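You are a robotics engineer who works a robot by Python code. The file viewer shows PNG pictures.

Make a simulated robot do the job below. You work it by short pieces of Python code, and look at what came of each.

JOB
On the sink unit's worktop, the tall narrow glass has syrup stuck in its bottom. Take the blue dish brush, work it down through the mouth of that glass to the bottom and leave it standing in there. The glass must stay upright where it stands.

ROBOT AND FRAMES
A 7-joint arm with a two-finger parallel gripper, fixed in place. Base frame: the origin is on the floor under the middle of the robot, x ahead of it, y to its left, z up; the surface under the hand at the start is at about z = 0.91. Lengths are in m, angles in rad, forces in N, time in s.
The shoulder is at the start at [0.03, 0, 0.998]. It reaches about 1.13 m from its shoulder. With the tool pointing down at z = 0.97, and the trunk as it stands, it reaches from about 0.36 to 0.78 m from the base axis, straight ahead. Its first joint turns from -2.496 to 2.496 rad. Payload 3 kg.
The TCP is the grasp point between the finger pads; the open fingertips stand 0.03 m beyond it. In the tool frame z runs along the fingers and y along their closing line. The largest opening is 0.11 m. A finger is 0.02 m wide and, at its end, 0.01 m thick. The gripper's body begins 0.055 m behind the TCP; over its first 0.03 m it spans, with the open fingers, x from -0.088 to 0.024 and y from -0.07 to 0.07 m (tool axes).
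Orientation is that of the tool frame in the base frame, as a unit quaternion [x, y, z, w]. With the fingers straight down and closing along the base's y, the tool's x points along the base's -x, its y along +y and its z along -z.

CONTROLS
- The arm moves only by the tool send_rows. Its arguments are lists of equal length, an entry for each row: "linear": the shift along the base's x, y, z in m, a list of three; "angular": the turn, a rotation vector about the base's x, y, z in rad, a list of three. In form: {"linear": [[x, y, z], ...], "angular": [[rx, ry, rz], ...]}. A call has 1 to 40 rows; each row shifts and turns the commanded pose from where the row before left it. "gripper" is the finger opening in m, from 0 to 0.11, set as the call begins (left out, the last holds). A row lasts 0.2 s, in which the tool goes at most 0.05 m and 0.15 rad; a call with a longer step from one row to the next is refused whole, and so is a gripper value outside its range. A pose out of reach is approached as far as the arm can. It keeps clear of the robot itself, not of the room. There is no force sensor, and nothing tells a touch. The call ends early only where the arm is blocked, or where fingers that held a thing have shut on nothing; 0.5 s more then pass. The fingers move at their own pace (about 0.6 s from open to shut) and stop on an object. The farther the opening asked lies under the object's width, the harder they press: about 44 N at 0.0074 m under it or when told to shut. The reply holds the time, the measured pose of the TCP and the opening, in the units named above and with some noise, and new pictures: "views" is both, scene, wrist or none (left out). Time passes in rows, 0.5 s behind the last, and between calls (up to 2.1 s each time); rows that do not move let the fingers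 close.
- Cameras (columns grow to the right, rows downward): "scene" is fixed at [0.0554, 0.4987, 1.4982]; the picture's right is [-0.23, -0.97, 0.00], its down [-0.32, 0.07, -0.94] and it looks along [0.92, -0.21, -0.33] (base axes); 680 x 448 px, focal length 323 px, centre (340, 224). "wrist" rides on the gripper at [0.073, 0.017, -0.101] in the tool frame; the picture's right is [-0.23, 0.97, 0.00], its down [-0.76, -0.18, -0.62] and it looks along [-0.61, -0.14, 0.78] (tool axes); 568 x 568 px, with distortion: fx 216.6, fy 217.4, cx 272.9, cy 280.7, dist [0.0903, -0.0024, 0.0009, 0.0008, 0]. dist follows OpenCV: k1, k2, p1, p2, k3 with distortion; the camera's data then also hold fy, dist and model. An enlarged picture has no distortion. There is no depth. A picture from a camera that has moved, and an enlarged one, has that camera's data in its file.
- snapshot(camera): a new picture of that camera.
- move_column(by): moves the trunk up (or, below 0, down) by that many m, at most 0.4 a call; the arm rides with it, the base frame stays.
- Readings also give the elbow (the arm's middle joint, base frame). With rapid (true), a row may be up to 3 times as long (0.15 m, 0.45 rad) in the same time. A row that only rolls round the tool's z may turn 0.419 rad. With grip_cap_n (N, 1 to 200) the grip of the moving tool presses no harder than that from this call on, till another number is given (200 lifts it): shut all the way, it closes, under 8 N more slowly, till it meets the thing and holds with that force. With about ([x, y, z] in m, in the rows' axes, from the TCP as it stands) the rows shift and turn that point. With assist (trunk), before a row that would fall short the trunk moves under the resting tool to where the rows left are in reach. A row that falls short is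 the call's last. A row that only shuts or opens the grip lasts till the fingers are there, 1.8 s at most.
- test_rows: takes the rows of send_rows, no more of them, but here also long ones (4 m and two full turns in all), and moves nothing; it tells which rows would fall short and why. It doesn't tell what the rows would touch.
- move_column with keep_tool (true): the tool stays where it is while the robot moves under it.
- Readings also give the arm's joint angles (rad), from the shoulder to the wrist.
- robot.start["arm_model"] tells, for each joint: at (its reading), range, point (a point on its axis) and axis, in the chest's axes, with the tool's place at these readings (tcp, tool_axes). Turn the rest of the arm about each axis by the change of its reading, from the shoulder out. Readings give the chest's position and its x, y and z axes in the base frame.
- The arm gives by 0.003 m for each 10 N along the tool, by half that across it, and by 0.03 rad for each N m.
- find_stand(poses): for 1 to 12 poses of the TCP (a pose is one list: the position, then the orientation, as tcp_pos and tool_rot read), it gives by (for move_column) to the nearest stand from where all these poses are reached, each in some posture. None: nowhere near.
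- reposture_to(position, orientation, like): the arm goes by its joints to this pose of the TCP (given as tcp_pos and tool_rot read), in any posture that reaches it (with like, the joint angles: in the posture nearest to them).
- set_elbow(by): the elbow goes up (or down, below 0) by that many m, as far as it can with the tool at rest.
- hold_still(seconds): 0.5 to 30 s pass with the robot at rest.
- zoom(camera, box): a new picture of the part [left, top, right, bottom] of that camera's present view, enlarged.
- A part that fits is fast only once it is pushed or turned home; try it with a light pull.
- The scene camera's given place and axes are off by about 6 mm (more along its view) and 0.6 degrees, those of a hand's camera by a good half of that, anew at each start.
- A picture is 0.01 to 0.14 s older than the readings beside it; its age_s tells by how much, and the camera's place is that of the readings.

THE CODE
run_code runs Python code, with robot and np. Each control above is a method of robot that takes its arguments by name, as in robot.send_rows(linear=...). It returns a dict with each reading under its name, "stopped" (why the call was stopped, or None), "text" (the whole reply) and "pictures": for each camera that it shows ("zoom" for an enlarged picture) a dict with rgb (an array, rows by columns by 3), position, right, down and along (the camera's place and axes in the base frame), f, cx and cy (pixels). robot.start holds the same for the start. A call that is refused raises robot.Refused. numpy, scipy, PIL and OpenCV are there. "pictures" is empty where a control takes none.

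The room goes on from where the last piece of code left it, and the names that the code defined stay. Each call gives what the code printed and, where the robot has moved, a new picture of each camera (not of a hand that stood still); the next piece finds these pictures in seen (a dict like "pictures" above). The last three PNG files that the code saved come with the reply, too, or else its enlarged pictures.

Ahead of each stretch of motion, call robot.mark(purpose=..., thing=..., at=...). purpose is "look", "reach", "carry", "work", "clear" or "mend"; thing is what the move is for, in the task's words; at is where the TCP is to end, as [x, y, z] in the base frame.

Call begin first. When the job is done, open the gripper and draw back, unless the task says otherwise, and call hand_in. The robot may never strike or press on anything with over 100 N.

Request:
begin()

```text
The code runs in /workdir/runs/start0.
clock: 0.0
tcp_pos: [0.5544, -0.1552, 1.1538]
tool_rot: [-0.001, 1.0, 0.0, -0.001]
opening: 0.1099
joint angles: [0.176, 0.164, 0.096, 0.33, -0.173, 0.442, -0.227]
elbow: [0.3402, -0.1067, 1.4899]
trunk travel left (down, up): [-0.377, 0.113]
chest position: [0.0014, -0.0004, 1.0826]
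chest axes: [[1.0, 0.0004, -0.0005], [-0.0004, 1.0, 0.0], [0.0005, 0.0, 1.0]]
at 0 s; pictures: scene, wrist
```

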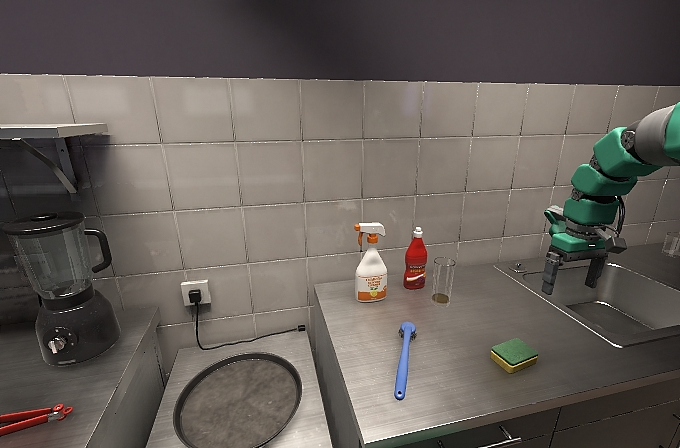

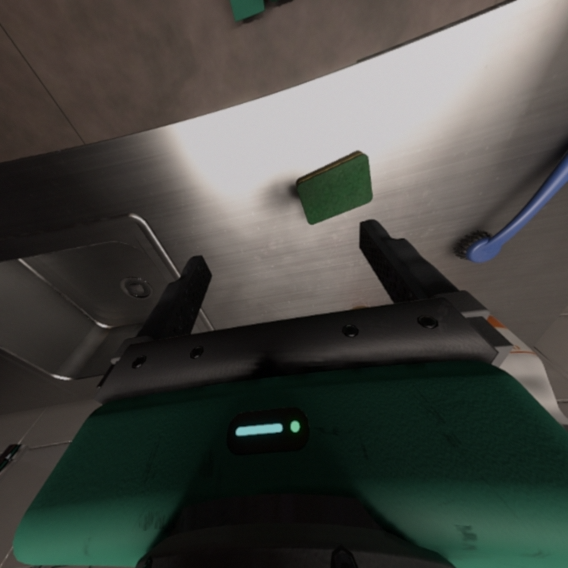

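```python
import json
s=robot.start
print({k:v for k,v in s.items() if k not in ('pictures',)})
for k,p in s['pictures'].items():
    print(k,{a:b for a,b in p.items() if a!='rgb'})
z1=robot.zoom(camera='scene',box=[350,300,470,420])
z2=robot.zoom(camera='scene',box=[405,240,485,320])
z3=robot.zoom(camera='wrist',box=[430,140,568,280])
for z in (z1,z2,z3):
    print({a:b for a,b in z['pictures']['zoom'].items() if a!='rgb'}, z['pictures']['zoom']['rgb'].shape)
```

```text
{'stopped': None, 'text': 'clock: 0.0\ntcp_pos: [0.5544, -0.1552, 1.1538]\ntool_rot: [-0.001, 1.0, 0.0, -0.001]\nopening: 0.1099\njoint angles: [0.176, 0.164, 0.096, 0.33, -0.173, 0.442, -0.227]\nelbow: [0.3402, -0.1067, 1.4899]\ntrunk travel left (down, up): [-0.377, 0.113]\nchest position: [0.0014, -0.0004, 1.0826]\nchest axes: [[1.0, 0.0004, -0.0005], [-0.0004, 1.0, 0.0], [0.0005, 0.0, 1.0]]', 'clock': 0.0, 'tcp_pos': [0.5544, -0.1552, 1.1538], 'tool_rot': [-0.001, 1.0, 0.0, -0.001], 'opening': 0.1099, 'joint angles': [0.176, 0.164, 0.096, 0.33, -0.173, 0.442, -0.227], 'elbow': [0.3402, -0.1067, 1.4899], 'trunk travel left (down, up)': [-0.377, 0.113], 'chest position': [0.0014, -0.0004, 1.0826], 'chest axes': [[1.0, 0.0004, -0.0005], [-0.0004, 1.0, 0.0], [0.0005, 0.0, 1.0]], 'arm_model': {'at': [0.17645, 0.16424, 0.09547, 0.32934, -0.17296, 0.44244, -0.22602], 'range': [[-2.46091, 2.46091], [-0.41888, 0.64577], [-0.62832, 0.62832], [-0.29671, 0.64577], [-2.86234, 2.86234], [-0.68068, 0.68068], [-3.00197, 3.00197]], 'point': [[0.0294, 0.0, -0.0835], [0.0638, -0.0061, 0.1406], [0.1294, -0.0248, 0.2672], [0.3401, -0.108, 0.4117], [0.4082, -0.1236, 0.3943], [0.5524, -0.1566, 0.2685], [0.5524, -0.1566, 0.2085]], 'axis': [[0.0005, 0.0, -1.0], [0.5264, 2.9534, 0.0002], [1.7352, -0.3092, -0.9452], [1.0423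, 3.8034, 0.6691], [0.946, -0.2169, -0.2408], [0.6706, 2.9241, 0.0009], [0.0005, 0.0002, -1.0]], 'slides': [False, False, False, False, False, False, False], 'tcp': [0.5525, -0.1565, 0.0735], 'tool_axes': [[-1.0, -0.0007, -0.0005], [-0.0007, 1.0, 0.0002], [0.0005, 0.0002, -1.0]]}}
scene {'position': array([0.0554, 0.4987, 1.4982]), 'right': array([-0.2276, -0.9738,  0.    ]), 'down': array([-0.3192,  0.0746, -0.9447]), 'along': array([ 0.9199, -0.215 , -0.3278]), 'f': 323.3, 'cx': 340.0, 'cy': 224.0, 'age_s': 0.11}
wrist {'position': array([ 0.4809, -0.1383,  1.2532]), 'right': array([ 2.243e-01,  9.746e-01, -2.000e-04]), 'down': array([ 0.7625, -0.1753,  0.6228]), 'along': array([ 0.6069, -0.1398, -0.7824]), 'f': 216.6, 'cx': 272.9, 'cy': 280.7, 'fy': 217.4, 'dist': array([ 0.0903, -0.0024,  0.0009,  0.0008,  0.    ]), 'model': 'radial', 'age_s': 0.111}
{'position': array([0.0554, 0.4987, 1.4982]), 'right': array([-0.2276, -0.9738,  0.    ]), 'down': array([-0.3192,  0.0746, -0.9447]), 'along': array([ 0.9199, -0.215 , -0.3278]), 'f': 1206.8, 'cx': 78.7, 'cy': -283.7, 'age_s': 0.11} (448, 680, 3)
{'position': array([0.0554, 0.4987, 1.4982]), 'right': array([-0.2276, -0.9738,  0.    ]), 'down': array([-0.3192,  0.0746, -0.9447]), 'along': array([ 0.9199, -0.215 , -0.3278]), 'f': 1810.2, 'cx': -248.0, 'cy': -89.6, 'age_s': 0.11} (448, 680, 3)
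{'position': array([ 0.4809, -0.1383,  1.2532]), 'right': array([ 2.243e-01,  9.746e-01, -2.000e-04]), 'down': array([ 0.7625, -0.1753,  0.6228]), 'along': array([ 0.6069, -0.1398, -0.7824]), 'f': 945.5, 'cx': -578.4, 'cy': 571.1, 'age_s': 0.111} (568, 568, 3)
at 0 s; pictures: 002_zoom.png, 003_zoom.png, 004_zoom.png
```

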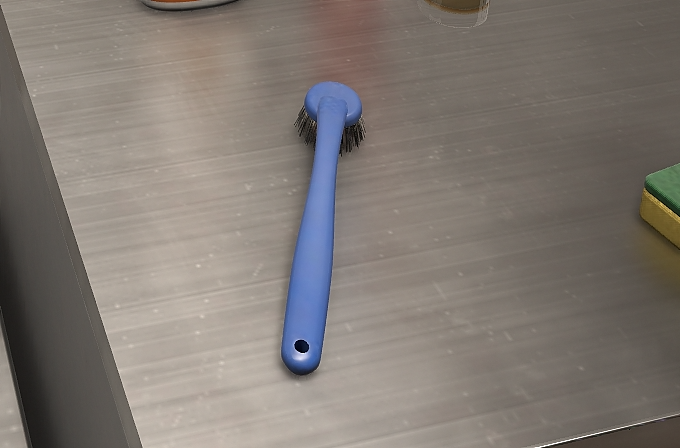

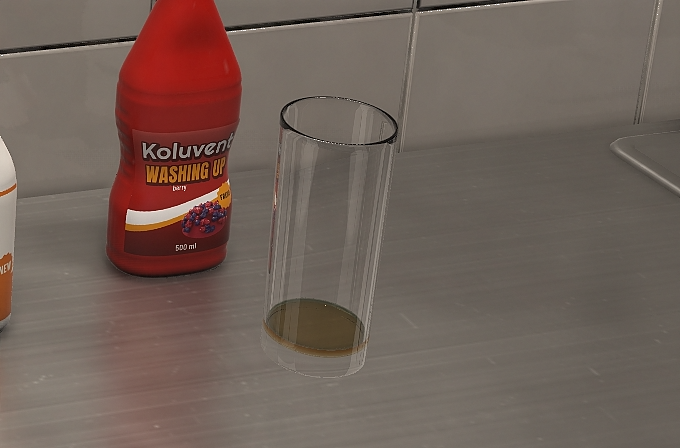

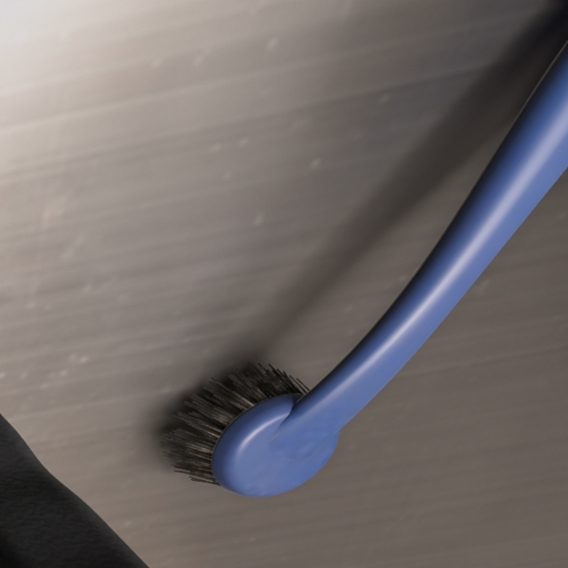

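```python
from PIL import Image, ImageDraw
import cv2
from scipy.spatial.transform import Rotation as Rot
def ray(p,u,v):
    if 'dist' in p and p.get('dist') is not None:
        K=np.array([[p['f'],0,p['cx']],[0,p['fy'],p['cy']],[0,0,1]])
        x,y=cv2.undistortPointsIter(np.array([[[u,v]]],float),K,np.array(p['dist']),None,None,(3,100,1e-9))[0,0]
    else:
        x=(u-p['cx'])/p['f'];y=(v-p['cy'])/p['f']
    d=x*np.array(p['right'])+y*np.array(p['down'])+np.array(p['along'])
    return np.array(p['position']),d/np.linalg.norm(d)
def onz(p,u,v,z):
    o,d=ray(p,u,v);return o+d*(z-o[2])/d[2]
def proj(p,X):
    X=np.atleast_2d(X)-np.array(p['position'])
    c=np.stack([X@np.array(p['right']),X@np.array(p['down']),X@np.array(p['along'])],1)
    if 'dist' in p and p.get('dist') is not None:
        K=np.array([[p['f'],0,p['cx']],[0,p['fy'],p['cy']],[0,0,1]])
        return cv2.projectPoints(c,np.zeros(3),np.zeros(3),K,np.array(p['dist']))[0][:,0]
    return np.stack([p['cx']+p['f']*c[:,0]/c[:,2],p['cy']+p['f']*c[:,1]/c[:,2]],1)
def tri(*rs):
    A=np.zeros((3,3));b=np.zeros(3)
    for o,d in rs:
        M=np.eye(3)-np.outer(d,d);A+=M;b+=M@o
    X=np.linalg.solve(A,b)
    return X,[np.linalg.norm(np.cross(X-o,d)) for o,d in rs]
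np.set_printoptions(precision=4,suppress=True)
Z1,Z2,Z3=[z['pictures']['zoom'] for z in (z1,z2,z3)]
print('head top',tri(ray(Z1,333,99),ray(Z3,283,452)))
print('handle end',onz(Z1,301,370,0.917),'hole',onz(Z1,301,346,0.925))
print('glass bottom ctr',onz(Z2,313,348,0.91), onz(Z2,313,377,0.91))
for z in (1.02,1.04,1.06): print(onz(Z2,339,120,z))
z4=robot.zoom(camera='scene',box=[388,312,428,352])
z5=robot.zoom(camera='wrist',box=[445,215,515,285])
z6=robot.zoom(camera='wrist',box=[280,130,400,250])
Z4,Z5,Z6=[z['pictures']['zoom'] for z in (z4,z5,z6)]
```

```text
head top (array([0.7436, 0.1444, 0.9375]), [np.float64(0.0003783427015076467), np.float64(0.0003783427015075515)])
handle end [0.5435 0.2536 0.917 ] hole [0.5523 0.2505 0.925 ]
glass bottom ctr [ 0.8721 -0.0288  0.91  ] [ 0.8452 -0.0136  0.91  ]
[ 0.9404 -0.0724  1.02  ]
[ 0.9034 -0.0485  1.04  ]
[ 0.8664 -0.0247  1.06  ]
at 0 s; pictures: 005_zoom.png, 006_zoom.png, 007_zoom.png
```

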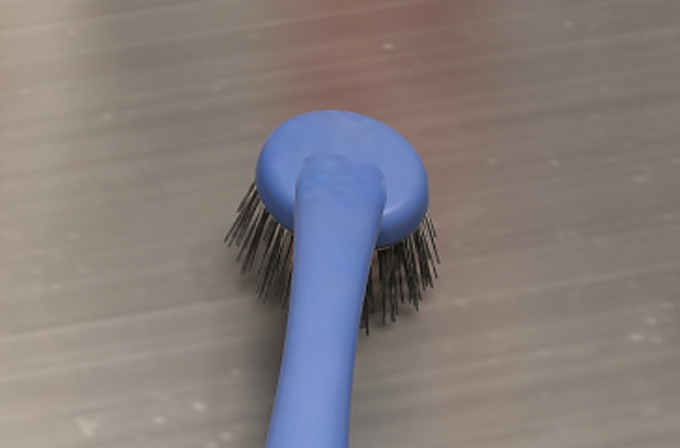

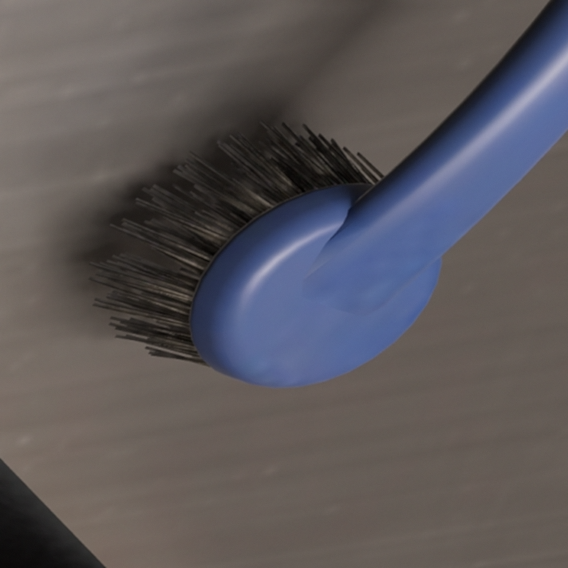

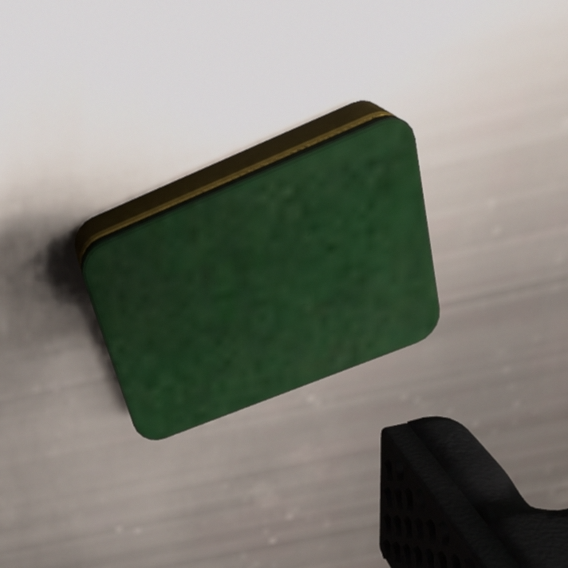

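```python
S0=s['pictures']['scene'];W0=s['pictures']['wrist']
print('edge',onz(S0,366,443,0.91),onz(S0,678,371,0.91),onz(S0,315,286,0.91))
print('edge wrist',onz(W0,168,125,0.91),onz(W0,357,64,0.91),onz(W0,500,8,0.91))
z7=robot.zoom(camera='scene',box=[520,180,660,310])
z8=robot.zoom(camera='scene',box=[480,325,550,380])
z9=robot.zoom(camera='scene',box=[418,252,468,308])
Z7,Z8,Z9=[z['pictures']['zoom'] for z in (z7,z8,z9)]
```

```text
edge [0.472  0.3511 0.91  ] [ 0.4723 -0.4326  0.91  ] [1.0681 0.3538 0.91  ]
edge wrist [ 0.4773 -0.2716  0.91  ] [ 0.4773 -0.0447  0.91  ] [0.478  0.0797 0.91  ]
at 0 s; pictures: 008_zoom.png, 009_zoom.png, 010_zoom.png
```

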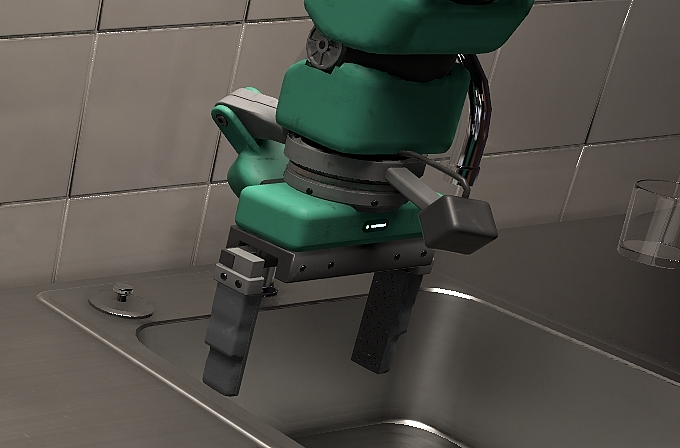

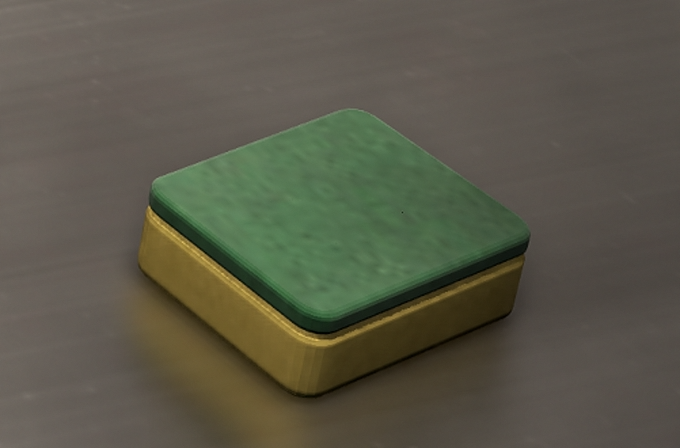

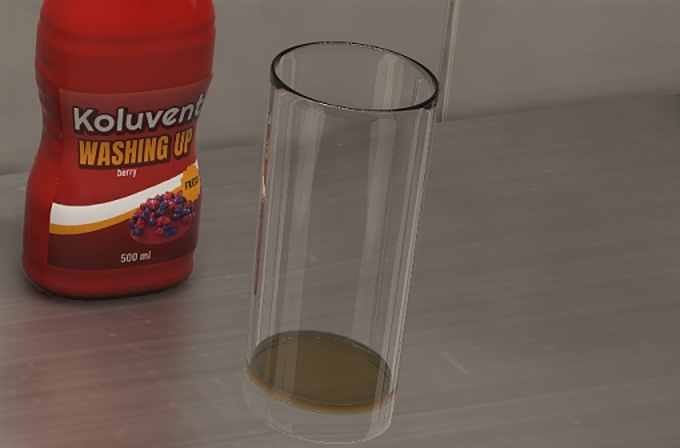

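```python
from scipy.optimize import least_squares
# sponge corners for cross-check of the cameras
for a,b in [((156,181),(434,332)),((350,111),(143,436)),((526,233),(86,256)),((323,316),(407,122))]:
    print('sponge',tri(ray(Z8,*a),ray(Z6,*b)))
print('sponge bottom',tri(ray(Z8,306,396),ray(Z6,368,101)),tri(ray(Z8,511,313),ray(Z6,79,226)))
def blue(rgb):
    r=rgb.astype(float);return (r[...,2]>r[...,0]*1.2+4)&(r[...,2]>r[...,1]*1.1)
m=blue(Z1['rgb'])
for v in range(84,378,12):
    u=np.where(m[v])[0]
    if len(u):
        a=onz(Z1,u.min()-.5,v,0.93);b=onz(Z1,u.max()+.5,v,0.93)
        print(v,u.min(),u.max(),(a+b)/2,round(np.linalg.norm(a-b),4))
Image.fromarray(W0['rgb'][120:290,420:568]).resize((148*5,170*5),Image.BICUBIC).save('w.png')
Image.fromarray(Z9['rgb'][20:140,250:460]).resize((210*5,120*5),Image.BICUBIC).save('rim.png')
Image.fromarray(Z9['rgb'][310:448,220:430]).resize((210*5,138*5),Image.BICUBIC).save('base.png')
```

```text
sponge (array([ 0.6175, -0.0271,  0.938 ]), [np.float64(0.00044815441451684043), np.float64(0.00044815441451672594)])
sponge (array([ 0.6346, -0.1144,  0.9333]), [np.float64(0.0020557045871266353), np.float64(0.0020557045871267957)])
sponge (array([ 0.5744, -0.1241,  0.935 ]), [np.float64(0.0010611446403673943), np.float64(0.001061144640367254)])
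sponge (array([ 0.558 , -0.0368,  0.9378]), [np.float64(0.00021847383671116697), np.float64(0.0002184738367111766)])
sponge bottom (array([ 0.558 , -0.0378,  0.9078]), [np.float64(0.0004485949208118293), np.float64(0.0004485949208118233)]) (array([ 0.5732, -0.1238,  0.9065]), [np.float64(0.0006514787205274298), np.float64(0.0006514787205273569)])
84 316 343 [0.771  0.1345 0.93  ] 0.0214
96 306 358 [0.7569 0.1388 0.93  ] 0.0399
108 305 361 [0.7435 0.144  0.93  ] 0.0423
120 314 357 [0.7303 0.1481 0.93  ] 0.0322
132 317 342 [0.7188 0.158  0.93  ] 0.0187
144 315 340 [0.707  0.1648 0.93  ] 0.0185
156 314 338 [0.6954 0.1712 0.93  ] 0.0175
168 312 336 [0.6843 0.1776 0.93  ] 0.0173
180 310 335 [0.6733 0.1836 0.93  ] 0.0177
192 308 334 [0.6627 0.1894 0.93  ] 0.0182
204 305 334 [0.6524 0.1951 0.93  ] 0.0199
216 302 334 [0.6423 0.2006 0.93  ] 0.0216
228 299 333 [0.6325 0.2063 0.93  ] 0.0226
240 297 333 [0.6229 0.2112 0.93  ] 0.0236
252 294 332 [0.6136 0.2166 0.93  ] 0.0246
264 292 332 [0.6044 0.2213 0.93  ] 0.0255
276 290 331 [0.5956 0.2261 0.93  ] 0.0258
288 288 329 [0.587  0.2311 0.93  ] 0.0255
300 287 328 [0.5784 0.2355 0.93  ] 0.0252
312 285 326 [0.5703 0.2403 0.93  ] 0.0249
324 284 325 [0.5621 0.2444 0.93  ] 0.0246
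336 283 323 [0.5542 0.2487 0.93  ] 0.0237
348 281 321 [0.5466 0.2532 0.93  ] 0.0235
360 283 319 [0.5389 0.2565 0.93  ] 0.0209
372 294 305 [0.5315 0.2605 0.93  ] 0.0067
at 0 s; pictures: w.png, rim.png, base.png
```

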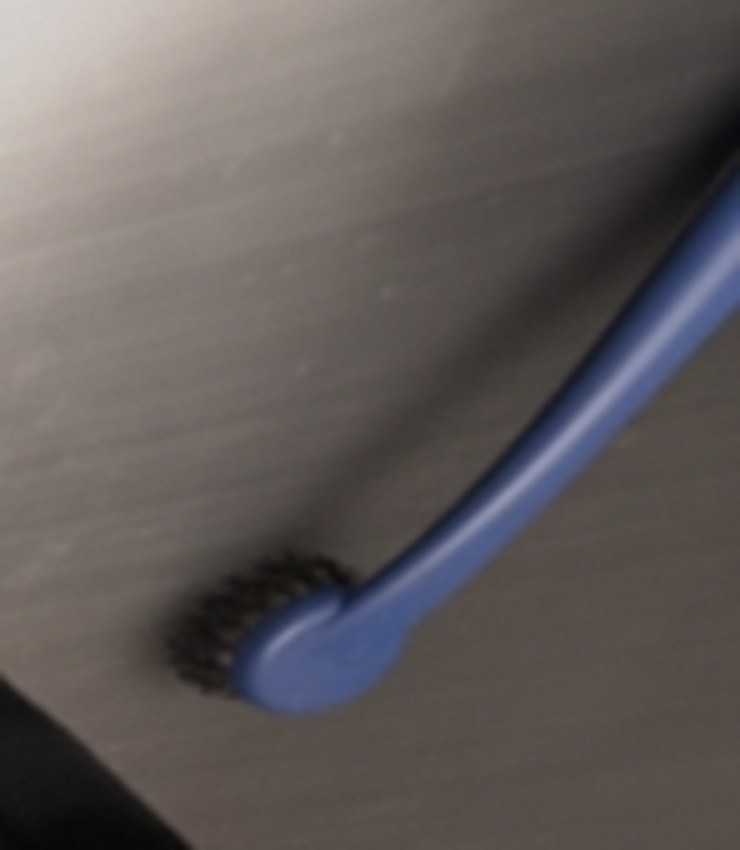

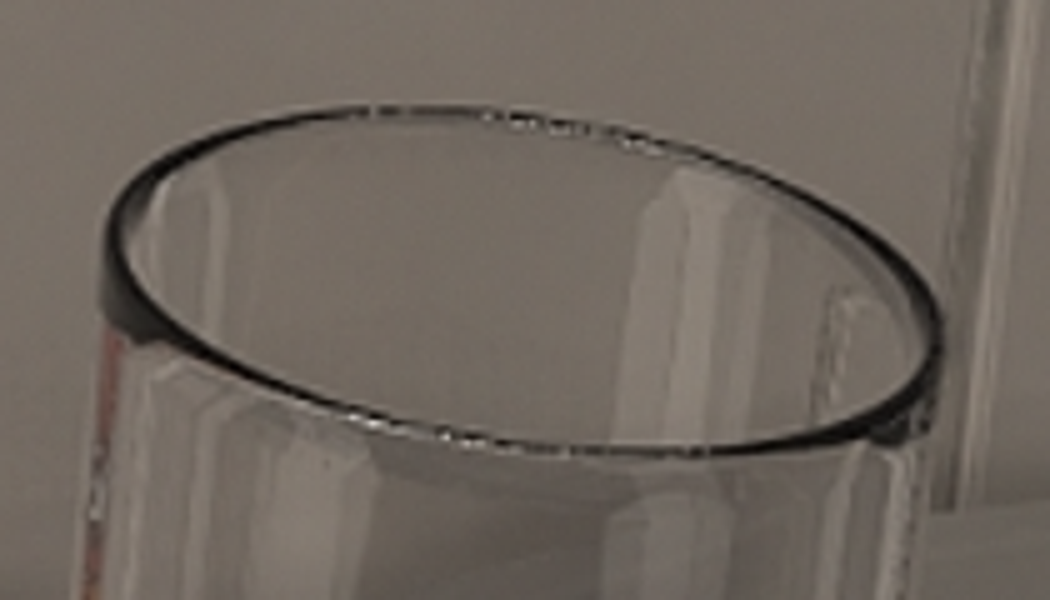

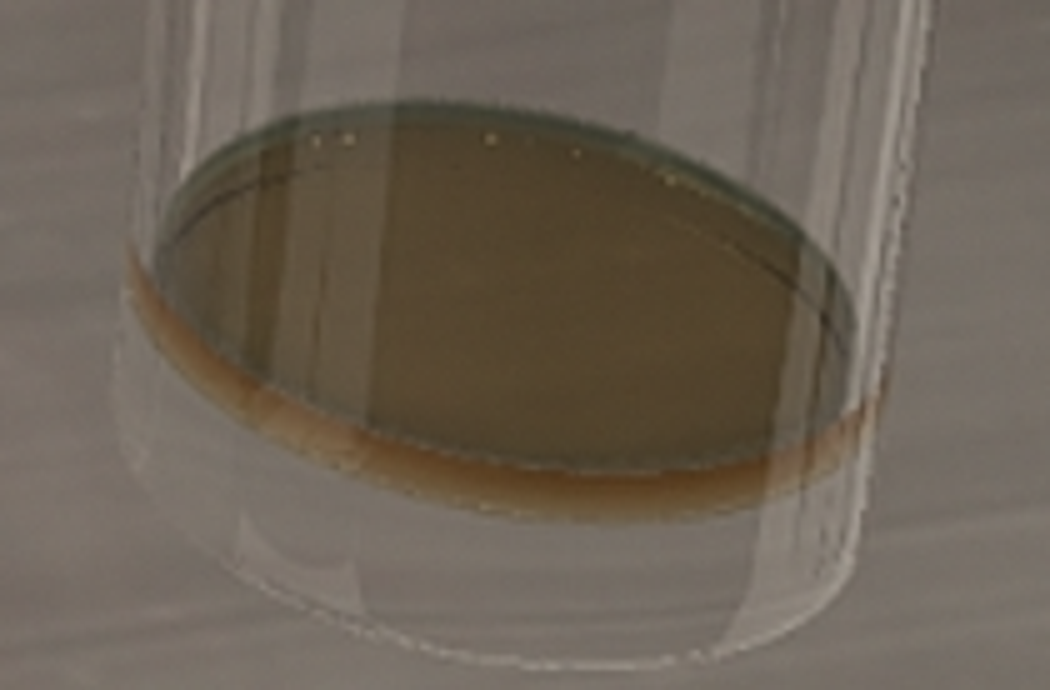

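```python
def circ(p,pts,z):
    P=np.array([onz(p,u,v,z)[:2] for u,v in pts])
    r=least_squares(lambda q:np.linalg.norm(P-q[:2],axis=1)-q[2],[*P.mean(0),0.03])
    return r.x,np.abs(r.fun).max()
rim9=[(250+u/5-.4,20+v/5-.4) for u,v in [(113,240),(160,170),(270,122),(420,110),(600,133),(760,178),(880,250),(935,345),(880,420),(740,452),(560,450),(370,418),(220,365),(140,305)]]
base9=[(220+u/5-.4,310+v/5-.4) for u,v in [(135,465),(235,570),(360,625),(480,657),(600,668),(720,652),(800,618),(850,570)]]
syr9=[(220+u/5-.4,310+v/5-.4) for u,v in [(155,260),(190,175),(300,115),(430,98),(630,135),(800,230),(856,330),(830,425),(720,463),(600,470),(450,450),(300,402),(200,335)]]
print('base',circ(Z9,base9,0.909))
for z in (0.92,0.925,0.93): print('syr',z,circ(Z9,syr9,z))
for z in (1.05,1.055,1.06): print('rim',z,circ(Z9,rim9,z))
# brush plane
A=np.array([0.5466,0.2532,0]);B=np.array([0.7435,0.1442,0])
d=(B-A)/np.linalg.norm(B-A);n=np.array([-d[1],d[0],0]);print(d,np.degrees(np.arctan2(d[1],d[0])))
def onplane(p,u,v,P0,n):
    o,r=ray(p,u,v);return o+r*((P0-o)@n)/(r@n)
# handle silhouette pairs in Z3
for a,b in [((300,400),(342,428)),((350,350),(385,388)),((400,293),(435,330)),((440,240),(480,275)),((480,178),(527,220)),((520,114),(567,168))]:
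    Pa=onplane(Z3,*a,A,n);Pb=onplane(Z3,*b,A,n);P=(Pa+Pb)/2
    print('s',round((P-A)@d,4),'z',round(P[2],4),'sil',round(Pa[2],4),round(Pb[2],4))
for nm,a in [('head front',(200,340)),('head ctr top',(325,300)),('br front',(110,330)),('br',(93,290))]:
    P=onplane(Z5,*a,A,n);print(nm,(P-A)@d,P[2])
for a in [(223,241),(440,262),(437,278),(256,178),(429,200)]:
    P=onplane(Z4,*a,B,d);print((P-B)@n,P[2])
```

```text
base (array([ 0.8726, -0.0291,  0.029 ]), np.float64(0.00025890213562906883))
syr 0.92 (array([ 0.8813, -0.0346,  0.0281]), np.float64(0.0009163629206876724))
syr 0.925 (array([ 0.8742, -0.03  ,  0.0278]), np.float64(0.0009084386478254887))
syr 0.93 (array([ 0.8671, -0.0254,  0.0276]), np.float64(0.000900514374933388))
rim 1.05 (array([ 0.8849, -0.0361,  0.0313]), np.float64(0.0007587347721745297))
rim 1.055 (array([ 0.8756, -0.0302,  0.0309]), np.float64(0.0007502705287756074))
rim 1.06 (array([ 0.8664, -0.0242,  0.0306]), np.float64(0.0007418062854307218))
[ 0.8749 -0.4843  0.    ] -28.96805838426992
s 0.2075 z 0.9371 sil 0.9264 0.9478
s 0.1879 z 0.9377 sil 0.9269 0.9484
s 0.1659 z 0.9357 sil 0.9254 0.9459
s 0.1471 z 0.9326 sil 0.9221 0.9431
s 0.128 z 0.9287 sil 0.9165 0.9409
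s 0.1102 z 0.9242 sil 0.9106 0.9378
head front 0.24496809910320225 0.9220617558658895
head ctr top 0.22560795295951522 0.9365996864955959
br front 0.25467506345875834 0.9033989941713259
br 0.2508231835360688 0.8926027386567431
0.027683094279989686 0.9089039916043562
-0.025210983937722243 0.9138832424568505
-0.024854237982655795 0.9090463222493813
0.020708722319289153 0.9291899218432474
-0.021238149265559118 0.9313486468425226
at 0 s; pictures: none, as the robot has not moved
```

```python
up=np.array([0,0,1.])
p5=[(198,352),(191,320),(205,272),(245,228),(300,197),(345,185),(365,184)]
p4=[(258,192),(275,220),(290,232),(380,247),(405,238),(425,218)]
def res(q):
    C=q[:3];N=np.cos(q[3])*up+np.sin(q[3])*d+q[5]*n;N/=np.linalg.norm(N)
    return [np.linalg.norm(onplane(p,u,v,C,N)-C)-q[4] for p,pts in ((Z5,p5),(Z4,p4)) for u,v in pts]+[q[5]*0.01]
r=least_squares(res,[0.743,0.144,0.927,0.1,0.02,0]);print(r.x,np.degrees(r.x[3]),np.abs(r.fun).max())
R0=Rot.from_quat(s['tool_rot']);P0=np.array(s['tcp_pos'])
for uv in [(290,320),(340,311),(390,304)]:
    t=R0.inv().apply(ray(W0,*uv)[1]);print(uv,np.degrees(np.arctan2(t[0],t[2])),t)
print('bottle',onz(S0,414,286,0.91),'spray',onz(S0,371,298,0.91))
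def toolR(dv,upv,a):
    z=np.cos(a)*dv-np.sin(a)*upv;x=-np.sin(a)*dv-np.cos(a)*upv
    return Rot.from_matrix(np.stack([x,np.cross(z,x),z],1))
a=np.radians(52)
Rg=toolR(d,up,a)
Pg=A+d*0.072+up*0.942
G=np.array([0.873,-0.029,0])
for hz in (20,35,50):
    h=np.array([np.cos(np.radians(hz)),np.sin(np.radians(hz)),0])
    Rf=toolR(-up,-h,a)
    poses=[(Pg-0.07*Rg.apply([0,0,1]),Rg),(Pg,Rg),(Pg+0.12*up,Rg),(G-0.026*h+up*1.27,Rf),(G-0.026*h+up*1.10,Rf)]
    lin=[];ang=[];p,R=P0,R0
    for q,Q in poses:
        lin.append((q-p).tolist());ang.append((Q*R.inv()).as_rotvec().tolist());p,R=q,Q
    print(hz,np.linalg.norm(ang,axis=1));print(robot.test_rows(linear=lin,angular=ang)['text'])
    print(robot.find_stand(poses=[[*q,*Q.as_quat()] for q,Q in poses])['text'])
```

```text
[ 0.7436  0.1438  0.93   -0.0969  0.0208  0.008 ] -5.5527046074915924 0.00034249290644191785
(290, 320) -48.7637406454978 [-0.7486 -0.0945  0.6562]
(340, 311) -48.3790361541936 [-0.7416  0.1261  0.6589]
(390, 304) -48.39927907794471 [-0.7106  0.3113  0.631 ]
bottle [0.9876 0.0092 0.91  ] spray [0.9474 0.1838 0.91  ]
20 [0.831  0.     0.     2.5468 0.    ]
every row is in reach
by: 0.1
35 [0.831  0.     0.     2.3738 0.    ]
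every row is in reach
by: 0.1
50 [0.831  0.     0.     2.2089 0.    ]
would fall short: row 4 (row 4: the arm can't take that pose from this posture; short by 0.03 m and 0.157 rad; another posture of the arm reaches the last pose; with assist the robot looks for a place from which the rows are in reach)
by: 0.1
at 0 s; pictures: scene, wrist
```

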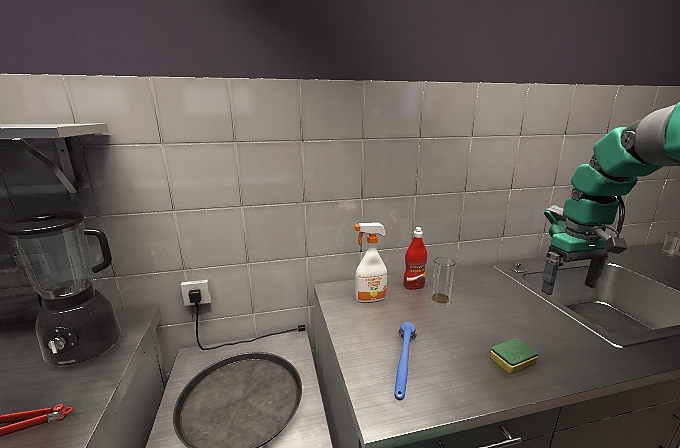

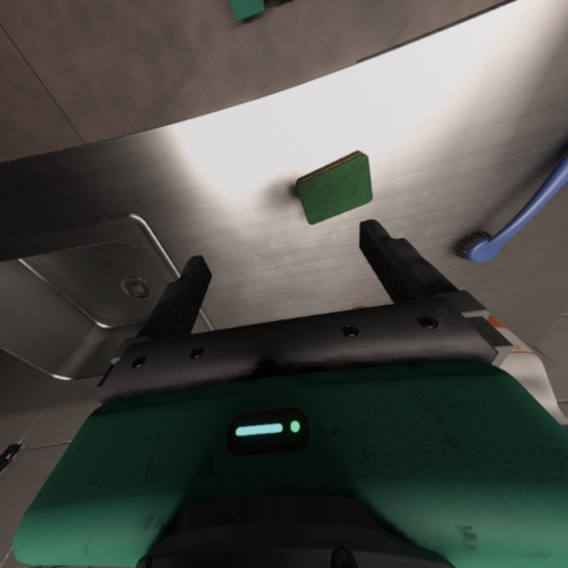

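```python
def ease(N):
    t=np.linspace(0,1,N+1);return t*t*(3-2*t)
def rows_from(Ps,Rs):
    lin=[(Ps[i+1]-Ps[i]).tolist() for i in range(len(Ps)-1)]
    ang=[(Rs[i+1]*Rs[i].inv()).as_rotvec().tolist() for i in range(len(Ps)-1)]
    return lin,ang
def path(p,R,q,Q,N,ctrl=None):
    w=(Q*R.inv()).as_rotvec();T=ease(N)
    c=(p+q)/2 if ctrl is None else ctrl
    return [(1-t)**2*p+2*t*(1-t)*c+t*t*q for t in T],[Rot.from_rotvec(w*t)*R for t in T]
def pose(r): return np.array(r['tcp_pos']),Rot.from_quat(r['tool_rot'])
Ppre=Pg+0.075*up-0.03*d
lin,ang=rows_from(*path(P0,R0,Ppre,Rg,16,ctrl=np.array([0.555,0.17,1.12])))
print(np.linalg.norm(lin,axis=1).max(),np.linalg.norm(ang,axis=1).max())
t=robot.test_rows(linear=lin,angular=ang)['text'];print(t)
if t.startswith('every'):
    robot.mark(purpose='reach',thing='blue dish brush',at=Pg.tolist())
    r1=robot.send_rows(linear=lin,angular=ang,gripper=0.06,views='both');print(r1['text'],Ppre,Rg.as_quat())
    ZA=robot.zoom(camera='wrist',box=[170,60,400,320])['pictures']['zoom']
    ZB=robot.zoom(camera='scene',box=[330,280,490,430])['pictures']['zoom']
```

```text
0.0437303895247734 0.07750034913650544
every row is in reach
clock: 4.3
tcp_pos: [0.5816, 0.2308, 1.0182]
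tool_rot: [0.24, 0.914, -0.08, 0.317]
opening: 0.0604
joint angles: [-0.202, 0.178, -0.555, 0.401, 0.391, 0.202, 1.208]
elbow: [0.2588, 0.2804, 1.3393]
joints allow a turn about the tool's z of: [1.745, -5.061]
trunk travel left (down, up): [-0.377, 0.113]
chest position: [0.0018, -0.0011, 1.079]
chest axes: [[1.0, 0.0003, -0.0004], [-0.0003, 1.0, 0.0], [0.0004, 0.0, 1.0]] [0.5833 0.2329 1.017 ] [ 0.2365  0.9155 -0.0814  0.3152]
at 4 s; pictures: scene, wrist, 020_zoom.png, 021_zoom.png
```

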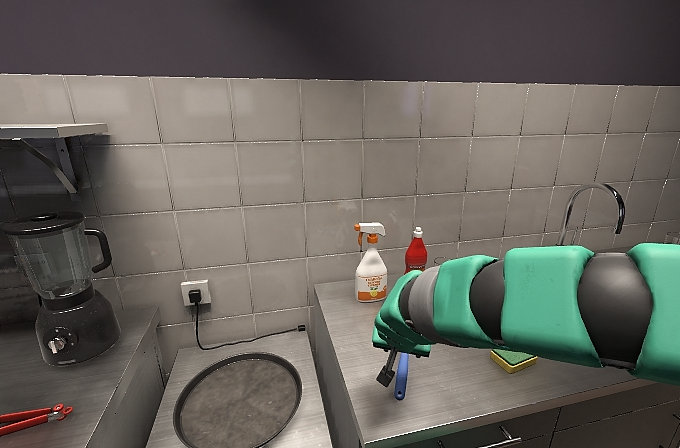

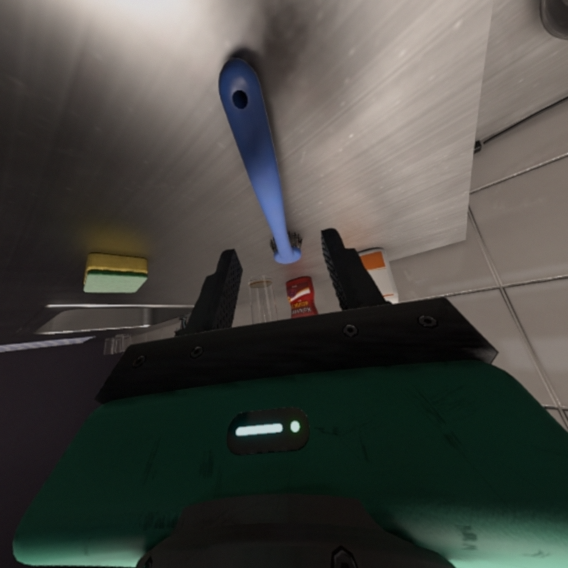

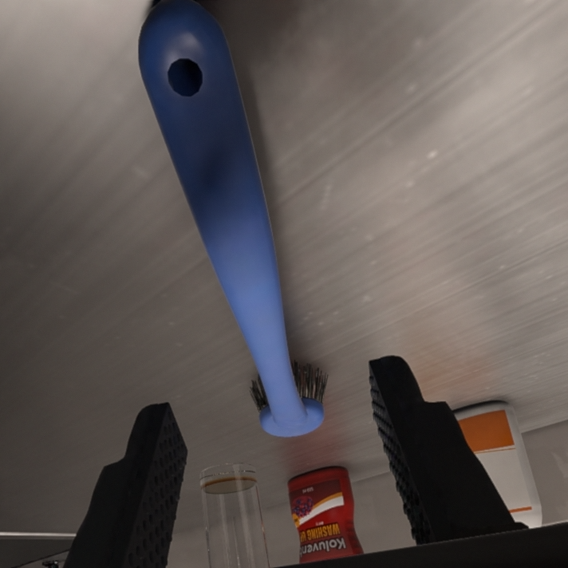

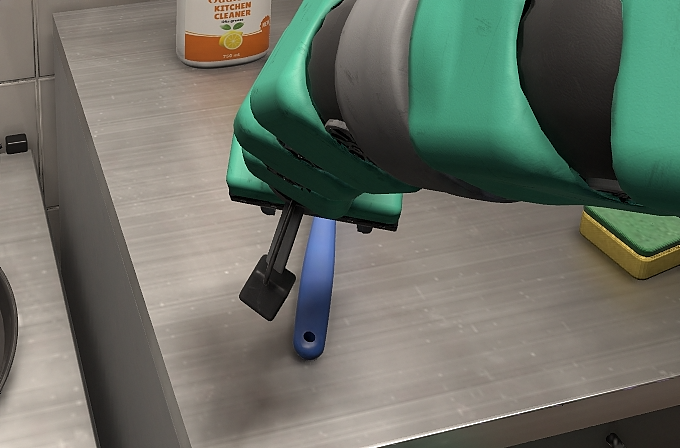

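```python
W1=r1['pictures']['wrist'];P1,R1=pose(r1)
print('hole',tri(ray(ZA,185,77),ray(Z1,301.5,346.5)))
print('head',tri(ray(ZA,292,424),ray(Z5,325,300),ray(Z4,343,165)))
m=blue(ZA['rgb'])
for v in range(40,400,30):
    u=np.where(m[v])[0]
    for z in (0.92,):
        a_=onz(ZA,u.min()-.5,v,z);b_=onz(ZA,u.max()+.5,v,z);c=(a_+b_)/2
        print(v,u.min(),u.max(),'s',round((c-A)@d,4),'lat',round((c-A)@n,4),'w',round(abs((a_-b_)@n),4))
tips=np.array([[sx*0.01,sy*0.0302,0.03] for sy in(-1,1) for sx in (1,-1)])
print(proj(ZA,P1+R1.apply(tips)))
print(R1.inv().apply(ZA['position']-P1), R1.inv().apply(W1['position']-P1), R0.inv().apply(W0['position']-P0))
ZC=robot.zoom(camera='wrist',box=[200,210,360,330])['pictures']['zoom']
ZD=robot.zoom(camera='wrist',box=[75,235,155,310])['pictures']['zoom']
ZE=robot.zoom(camera='wrist',box=[240,222,325,310])['pictures']['zoom']
print(proj(ZC,P1+R1.apply(tips)))
```

```text
hole (array([0.5663, 0.2406, 0.9104]), [np.float64(0.0031664550193436624), np.float64(0.0031664550193434417)])
head (array([0.7416, 0.1424, 0.9412]), [np.float64(0.0038969584764468965), np.float64(0.0019650044488932006), np.float64(0.0035905421080559092)])
40 140 225 s 0.0107 lat -0.0002 w 0.0196
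70 141 233 s 0.0176 lat -0.0014 w 0.0224
100 151 240 s 0.0257 lat -0.0016 w 0.0229
130 162 247 s 0.0348 lat -0.0018 w 0.0233
160 173 254 s 0.0452 lat -0.002 w 0.0238
190 185 261 s 0.0572 lat -0.0021 w 0.024
220 196 268 s 0.071 lat -0.0024 w 0.0246
250 206 274 s 0.0872 lat -0.0031 w 0.0253
280 219 278 s 0.1065 lat -0.0037 w 0.0241
310 232 283 s 0.13 lat -0.0043 w 0.023
340 245 286 s 0.1589 lat -0.0054 w 0.0208
370 258 290 s 0.1956 lat -0.0067 w 0.0185
[[148.3495 395.269 ]
 [170.7792 449.5942]
 [354.5451 351.9609]
 [361.796  412.7495]]
[ 0.0742  0.0176 -0.1011] [ 0.0742  0.0176 -0.1011] [ 0.0737  0.017  -0.0993]
[[ 90.6101 196.1213]
 [125.1576 279.7961]
 [408.2042 129.4156]
 [419.3726 223.0458]]
at 4 s; pictures: 023_zoom.png, 024_zoom.png, 025_zoom.png
```

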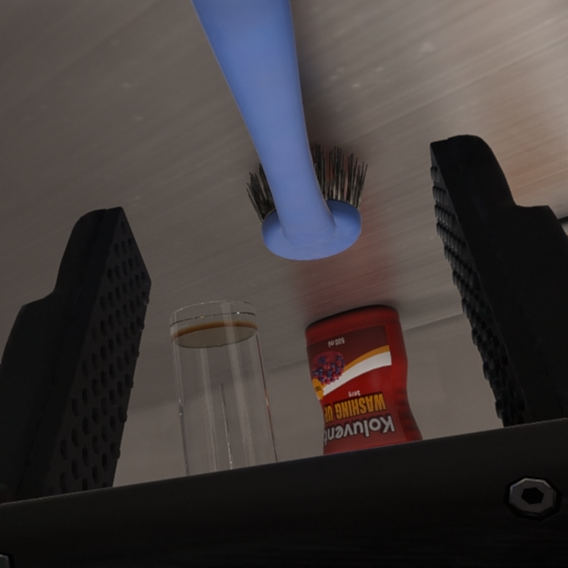

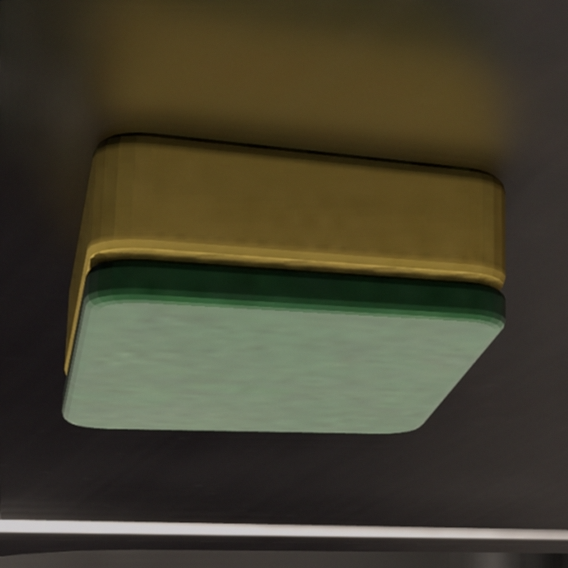

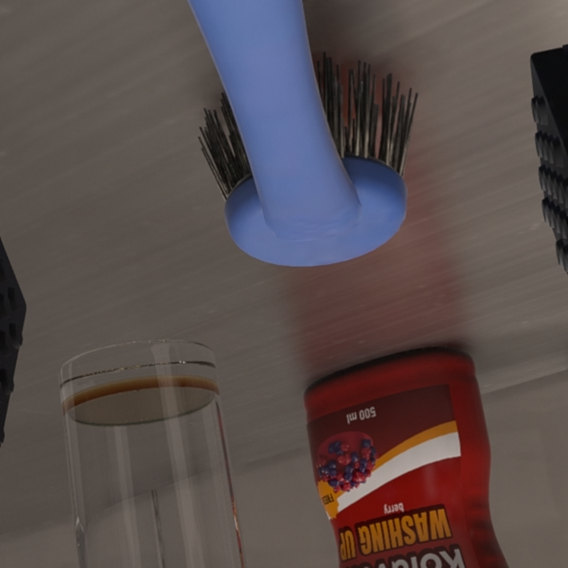

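```python
def isect(l1,l2):
    f=lambda l:np.cross([*l[0],1],[*l[1],1]);x=np.cross(f(l1),f(l2));return tuple(x[:2]/x[2])
def corners(e): return [isect(e[i],e[(i+1)%4]) for i in range(4)]
c6=corners([((92,247),(385,116)),((414,135),(439,312)),((425,337),(165,438)),((134,425),(83,268))])
cD=corners([((63,408),(85,310)),((105,297),(490,317)),((500,333),(425,423)),((395,433),(90,428))])
c8=corners([((520,243),(335,316)),((308,314),(155,192)),((165,175),(335,110)),((368,114),(524,224))])
Mw=np.array([R1.inv().apply(W1[k]) for k in('right','down','along')]).T*0.5+np.array([R0.inv().apply(W0[k]) for k in('right','down','along')]).T*0.5
Mw=Rot.from_matrix(Mw);print(Mw.as_matrix().T)
Cw=np.array([0.0735,0.017,-0.1005])
def camR(p): return Rot.from_matrix(np.array([p['right'],p['down'],p['along']]).T)
def toolpose_from_cam(p):
    R=camR(p)*Mw.inv();return p['position']-R.apply(Cw),R
TP=[toolpose_from_cam(W0),toolpose_from_cam(W1)]
for (p_,R_),(q_,Q_) in zip(TP,[(P0,R0),(P1,R1)]):print(p_-q_,(R_*Q_.inv()).as_rotvec())
# obs: (landmark, pic, 's'/'w', pose idx, uv, sigma in m)
obs=[]
for i in range(4):
    obs+=[(f'sp{i}',Z6,'w',0,c6[i],.0008),(f'sp{i}',ZD,'w',1,cD[i],.0008),(f'sp{i}',Z8,'s',0,c8[i],.0008)]
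obs+=[('hole',ZA,'w',1,(185,77),.0004),('hole',Z1,'s',0,(301.5,346.5),.0005),
 ('head',ZE,'w',1,(317,225),.001),('head',Z5,'w',0,(325,300),.001),('head',Z4,'s',0,(343,168),.001),
 ('syr',ZE,'w',1,(141,406),.0005),('syr',Z9,'s',0,(321,366.5),.0005),
 ('tc',S0,'s',0,(314.5,285),.004),('tc',W1,'w',1,(466,239),.004)]
for i,(w_,s_) in enumerate([((139,361),(422,254)),((196,352),(397,256)),((350,330),(328,264)),((428,321),(303,267)),((295,426),(367,227))]):
    obs+=[(f'T{i}',W0,'w',0,w_,.0005),(f'T{i}',Z7,'s',0,s_,.0007)]
fobs=[((1,-1,.0604),ZC,'w',1,(121,207),.0004),((-1,-1,.0604),ZC,'w',1,(151,282),.0004),((1,1,.0604),ZC,'w',1,(431,143),.0004),((-1,1,.0604),ZC,'w',1,(439,228),.0006),
 ((1,1,.11),Z6,'w',0,(382,428),.0004),((-1,1,.11),Z6,'w',0,(381,556),.0004),((1,-1,.11),W0,'w',0,(202,255),.0008),((-1,-1,.11),W0,'w',0,(212,275),.0008),
 ((1,1,.11),Z7,'s',0,(238,394),.001),((-1,-1,.11),Z7,'s',0,(352,359),.001),((1,-1,.11),Z7,'s',0,(377,373),.001)]
def tp(x,i):
    e=x[15+6*i:21+6*i];return TP[i][0]+e[:3],Rot.from_rotvec(e[3:])*TP[i][1]
def fix(p,kind,x,i=None):
    q=dict(p)
    if kind=='s':
        q['position']=p['position']+x[:3];M=(Rot.from_rotvec(x[3:6])*camR(p)).as_matrix()
    else:
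        P,R=tp(x,i) if i is not None else toolpose_from_cam(p)
        q['position']=P+R.apply(Cw+x[6:9]);M=(R*Rot.from_rotvec(x[9:12])*Mw).as_matrix()
    q['right'],q['down'],q['along']=M.T
    return q
def bundle():
    names=sorted({o[0] for o in obs});n0=15+6*len(TP)
    x0=np.zeros(n0+3*len(names))
    for j,nm in enumerate(names):
        oo=[o for o in obs if o[0]==nm]
        X=tri(*[ray(o[1],*o[4]) for o in oo[:3 if nm[0]!='T' else 2]])[0]
        if nm[0]=='T':X=TP[oo[0][3]][1].inv().apply(X-TP[oo[0][3]][0])
        x0[n0+3*j:n0+3*j+3]=X
    sig=np.array([.005]*3+[.008]*3+[.003]*3+[.005]*3+[.001,.0007,.001]+([.0007]*3+[.003]*3)*len(TP))
    def f(x):
        out=[x[:n0]/sig]
        for nm,p,k,i,uv,sg in obs+fobs:
            P,R=tp(x,i)
            if isinstance(nm,str):
                j=names.index(nm);X=x[n0+3*j:n0+3*j+3]
                if nm[0]=='T':X=P+R.apply(X)
            else: X=P+R.apply([nm[0]*(.01+x[12]),nm[1]*(nm[2]/2+x[13]),.03+x[14]])
            o,dd=ray(fix(p,k,x,i),*uv);out.append(np.cross(X-o,dd)/sg)
        return np.concatenate(out)
    r=least_squares(f,x0,x_scale=1e-3);sd=np.sqrt(np.diag(np.linalg.inv(r.jac.T@r.jac)))
    print('cost',r.cost);print(r.x[:n0].reshape(-1,3))
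    L={nm:r.x[n0+3*j:n0+3*j+3] for j,nm in enumerate(names)}
    for j,nm in enumerate(names):print(nm,L[nm],sd[n0+3*j:n0+3*j+3])
    print(np.linalg.norm(r.fun[n0:].reshape(-1,3),axis=1).round(1))
    return r.x,L
X_,L=bundle()
```

```text
[[-0.2253  0.9743 -0.    ]
 [-0.7624 -0.1764 -0.6226]
 [-0.6066 -0.1403  0.7826]]
[ 0.     -0.     -0.0011] [-0.0003 -0.0022 -0.0009]
[-0.0005  0.0011 -0.0003] [0.0008 0.0021 0.0009]
cost 11.756427127233655
[[-0.0054 -0.0014  0.0005]
 [-0.0005 -0.0029 -0.0059]
 [ 0.0057 -0.0027 -0.0043]
 [ 0.0034  0.0034 -0.0005]
 [-0.0004  0.0002  0.0003]
 [ 0.0003  0.0003  0.0001]
 [ 0.0006  0.0003 -0.0016]
 [-0.0002 -0.0002 -0.0001]
 [ 0.0005  0.0001 -0.0006]]
T0 [ 0.0215 -0.0466 -0.061 ] [0.0032 0.0037 0.0024]
T1 [ 0.0233 -0.0246 -0.0626] [0.002  0.0018 0.0017]
T2 [ 0.0215  0.0252 -0.0614] [0.0011 0.0006 0.0012]
T3 [ 0.0228  0.0455 -0.0623] [0.0009 0.0007 0.0012]
T4 [ 0.024   0.0065 -0.0857] [0.0014 0.0007 0.0012]
head [0.7365 0.1393 0.9405] [0.0018 0.0013 0.0017]
hole [0.5544 0.2418 0.918 ] [0.004  0.0031 0.0063]
sp0 [ 0.5488 -0.0386  0.9399] [0.0011 0.0011 0.0013]
sp1 [ 0.612  -0.0279  0.9395] [0.0012 0.0011 0.0014]
sp2 [ 0.6288 -0.1196  0.9392] [0.0012 0.0012 0.0015]
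sp3 [ 0.565  -0.13    0.9395] [0.0011 0.0012 0.0015]
syr [ 0.8721 -0.0396  0.9246] [0.0036 0.0028 0.0025]
tc [1.0719 0.3477 0.9121] [0.0159 0.0034 0.0071]
[0.7 0.4 0.3 0.5 0.7 0.7 0.2 0.4 0.6 0.7 0.4 0.6 0.1 0.1 0.3 0.2 0.5 0.1
 0.1 0.4 0.4 0.  0.  0.1 0.2 0.5 0.7 0.4 0.5 0.3 0.4 0.3 0.8 0.6 0.4 0.4
 1.9 0.4 0.7 0.6 0.9 0.4]
at 4 s; pictures: none, as the robot has not moved
```

```python
fZA=fix(ZA,'w',X_,1);fZ1=fix(Z1,'s',X_);fZ3=fix(Z3,'w',X_,0);fZ8=fix(Z8,'s',X_);fZD=fix(ZD,'w',X_,1);fZ6=fix(Z6,'w',X_,0);fS0=fix(S0,'s',X_);fW0=fix(W0,'w',X_,0);fW1=fix(W1,'w',X_,1)
# sponge side b plane -> bottom edge height
eb=L['sp1']-L['sp0'];nb=np.cross(eb,up);nb/=np.linalg.norm(nb);nb*=np.sign(nb[1])
print('table',onplane(fZD,300,149,L['sp0']+nb*0.0005,nb),onplane(fZ8,220,337,L['sp0']+nb*0.0005,nb))
for z in (0.905,0.91,0.915):
    print(z,'front',onz(fS0,500,411.5,z),onz(fW0,357,64,z),'left',onz(fZ1,97,330,z),onz(fW1,483,70,z))
cl=[]
for p,rng in ((fZA,range(60,380,30)),(fZ1,range(140,350,24))):
    m=blue(p['rgb'])
    for v in rng:
        u=np.where(m[v])[0];z=0.92
        for it in range(5):
            a_=onz(p,u.min()-.5,v,z);b_=onz(p,u.max()+.5,v,z);c=(a_+b_)/2
            z=np.interp((c-A)@d,[0,.06,.11,.147,.188],[.916,.919,.926,.934,.939])
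        print('s',round((c-A)@d,4),'lat',round((c-A)@n,4),'w',round(abs((a_-b_)@n),4));cl.append(((c-A)@d,(c-A)@n))
cl=np.array(cl);k=np.polyfit(cl[:,0],cl[:,1],1);print(k)
A2=A+n*k[1];d2=d+n*k[0];d2/=np.linalg.norm(d2);n2=np.cross(up,d2)
for a_,b_ in [((300,400),(342,428)),((350,350),(385,388)),((400,293),(435,330)),((440,240),(480,275)),((480,178),(527,220)),((520,114),(567,168))]:
    Pa=onplane(fZ3,*a_,A2,n2);Pb=onplane(fZ3,*b_,A2,n2);P=(Pa+Pb)/2
    print('s',round((P-A2)@d2,4),'z',round(P[2],4),'sil',round(Pa[2],4),round(Pb[2],4))
P=onplane(fZ3,567,43,A2,n2);print((P-A2)@d2,P[2])
for a_ in [(520,114),(545,75)]:
    P=onplane(fZ3,*a_,A2,n2);print((P-A2)@d2,P[2])
ZF=robot.zoom(camera='wrist',box=[175,35,325,185])['pictures']['zoom']
ZG=robot.zoom(camera='scene',box=[380,365,425,410])['pictures']['zoom']
```

```text
table [ 0.5778 -0.0332  0.9091] [ 0.577  -0.0333  0.9106]
0.905 front [0.4719 0.0503 0.905 ] [ 0.4706 -0.0455  0.905 ] left [0.6064 0.3524 0.905 ] [0.6656 0.3507 0.905 ]
0.91 front [0.4683 0.0541 0.91  ] [ 0.4707 -0.0468  0.91  ] left [0.6017 0.3536 0.91  ] [0.6592 0.3492 0.91  ]
0.915 front [0.4648 0.0578 0.915 ] [ 0.4708 -0.0482  0.915 ] left [0.597  0.3549 0.915 ] [0.6527 0.3477 0.915 ]
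s 0.0095 lat -0.005 w 0.0222
s 0.0171 lat -0.0054 w 0.0234
s 0.0256 lat -0.0055 w 0.0238
s 0.0353 lat -0.0055 w 0.0238
s 0.0462 lat -0.0057 w 0.0242
s 0.0588 lat -0.0059 w 0.0247
s 0.072 lat -0.0061 w 0.0246
s 0.087 lat -0.0064 w 0.0238
s 0.1045 lat -0.007 w 0.0224
s 0.124 lat -0.0071 w 0.0199
s 0.1458 lat -0.0076 w 0.0167
s 0.1784 lat -0.0074 w 0.0184
s 0.1558 lat -0.0073 w 0.0166
s 0.1354 lat -0.0072 w 0.0176
s 0.1165 lat -0.0067 w 0.0205
s 0.0974 lat -0.0066 w 0.0226
s 0.0787 lat -0.0065 w 0.0245
s 0.0608 lat -0.0064 w 0.0252
s 0.0421 lat -0.0063 w 0.0247
s 0.0242 lat -0.0063 w 0.0242
[-0.0136 -0.0053]
s 0.2034 z 0.9416 sil 0.9309 0.9522
s 0.1839 z 0.942 sil 0.9312 0.9527
s 0.1621 z 0.9398 sil 0.9295 0.95
s 0.1433 z 0.9365 sil 0.926 0.947
s 0.1243 z 0.9325 sil 0.9202 0.9447
s 0.1065 z 0.9278 sil 0.9141 0.9415
0.0805050619102316 0.908361097116771
0.10143251999795784 0.9140849693909596
0.0898519987919596 0.9106654135181618
at 4 s; pictures: 026_zoom.png, 027_zoom.png
```

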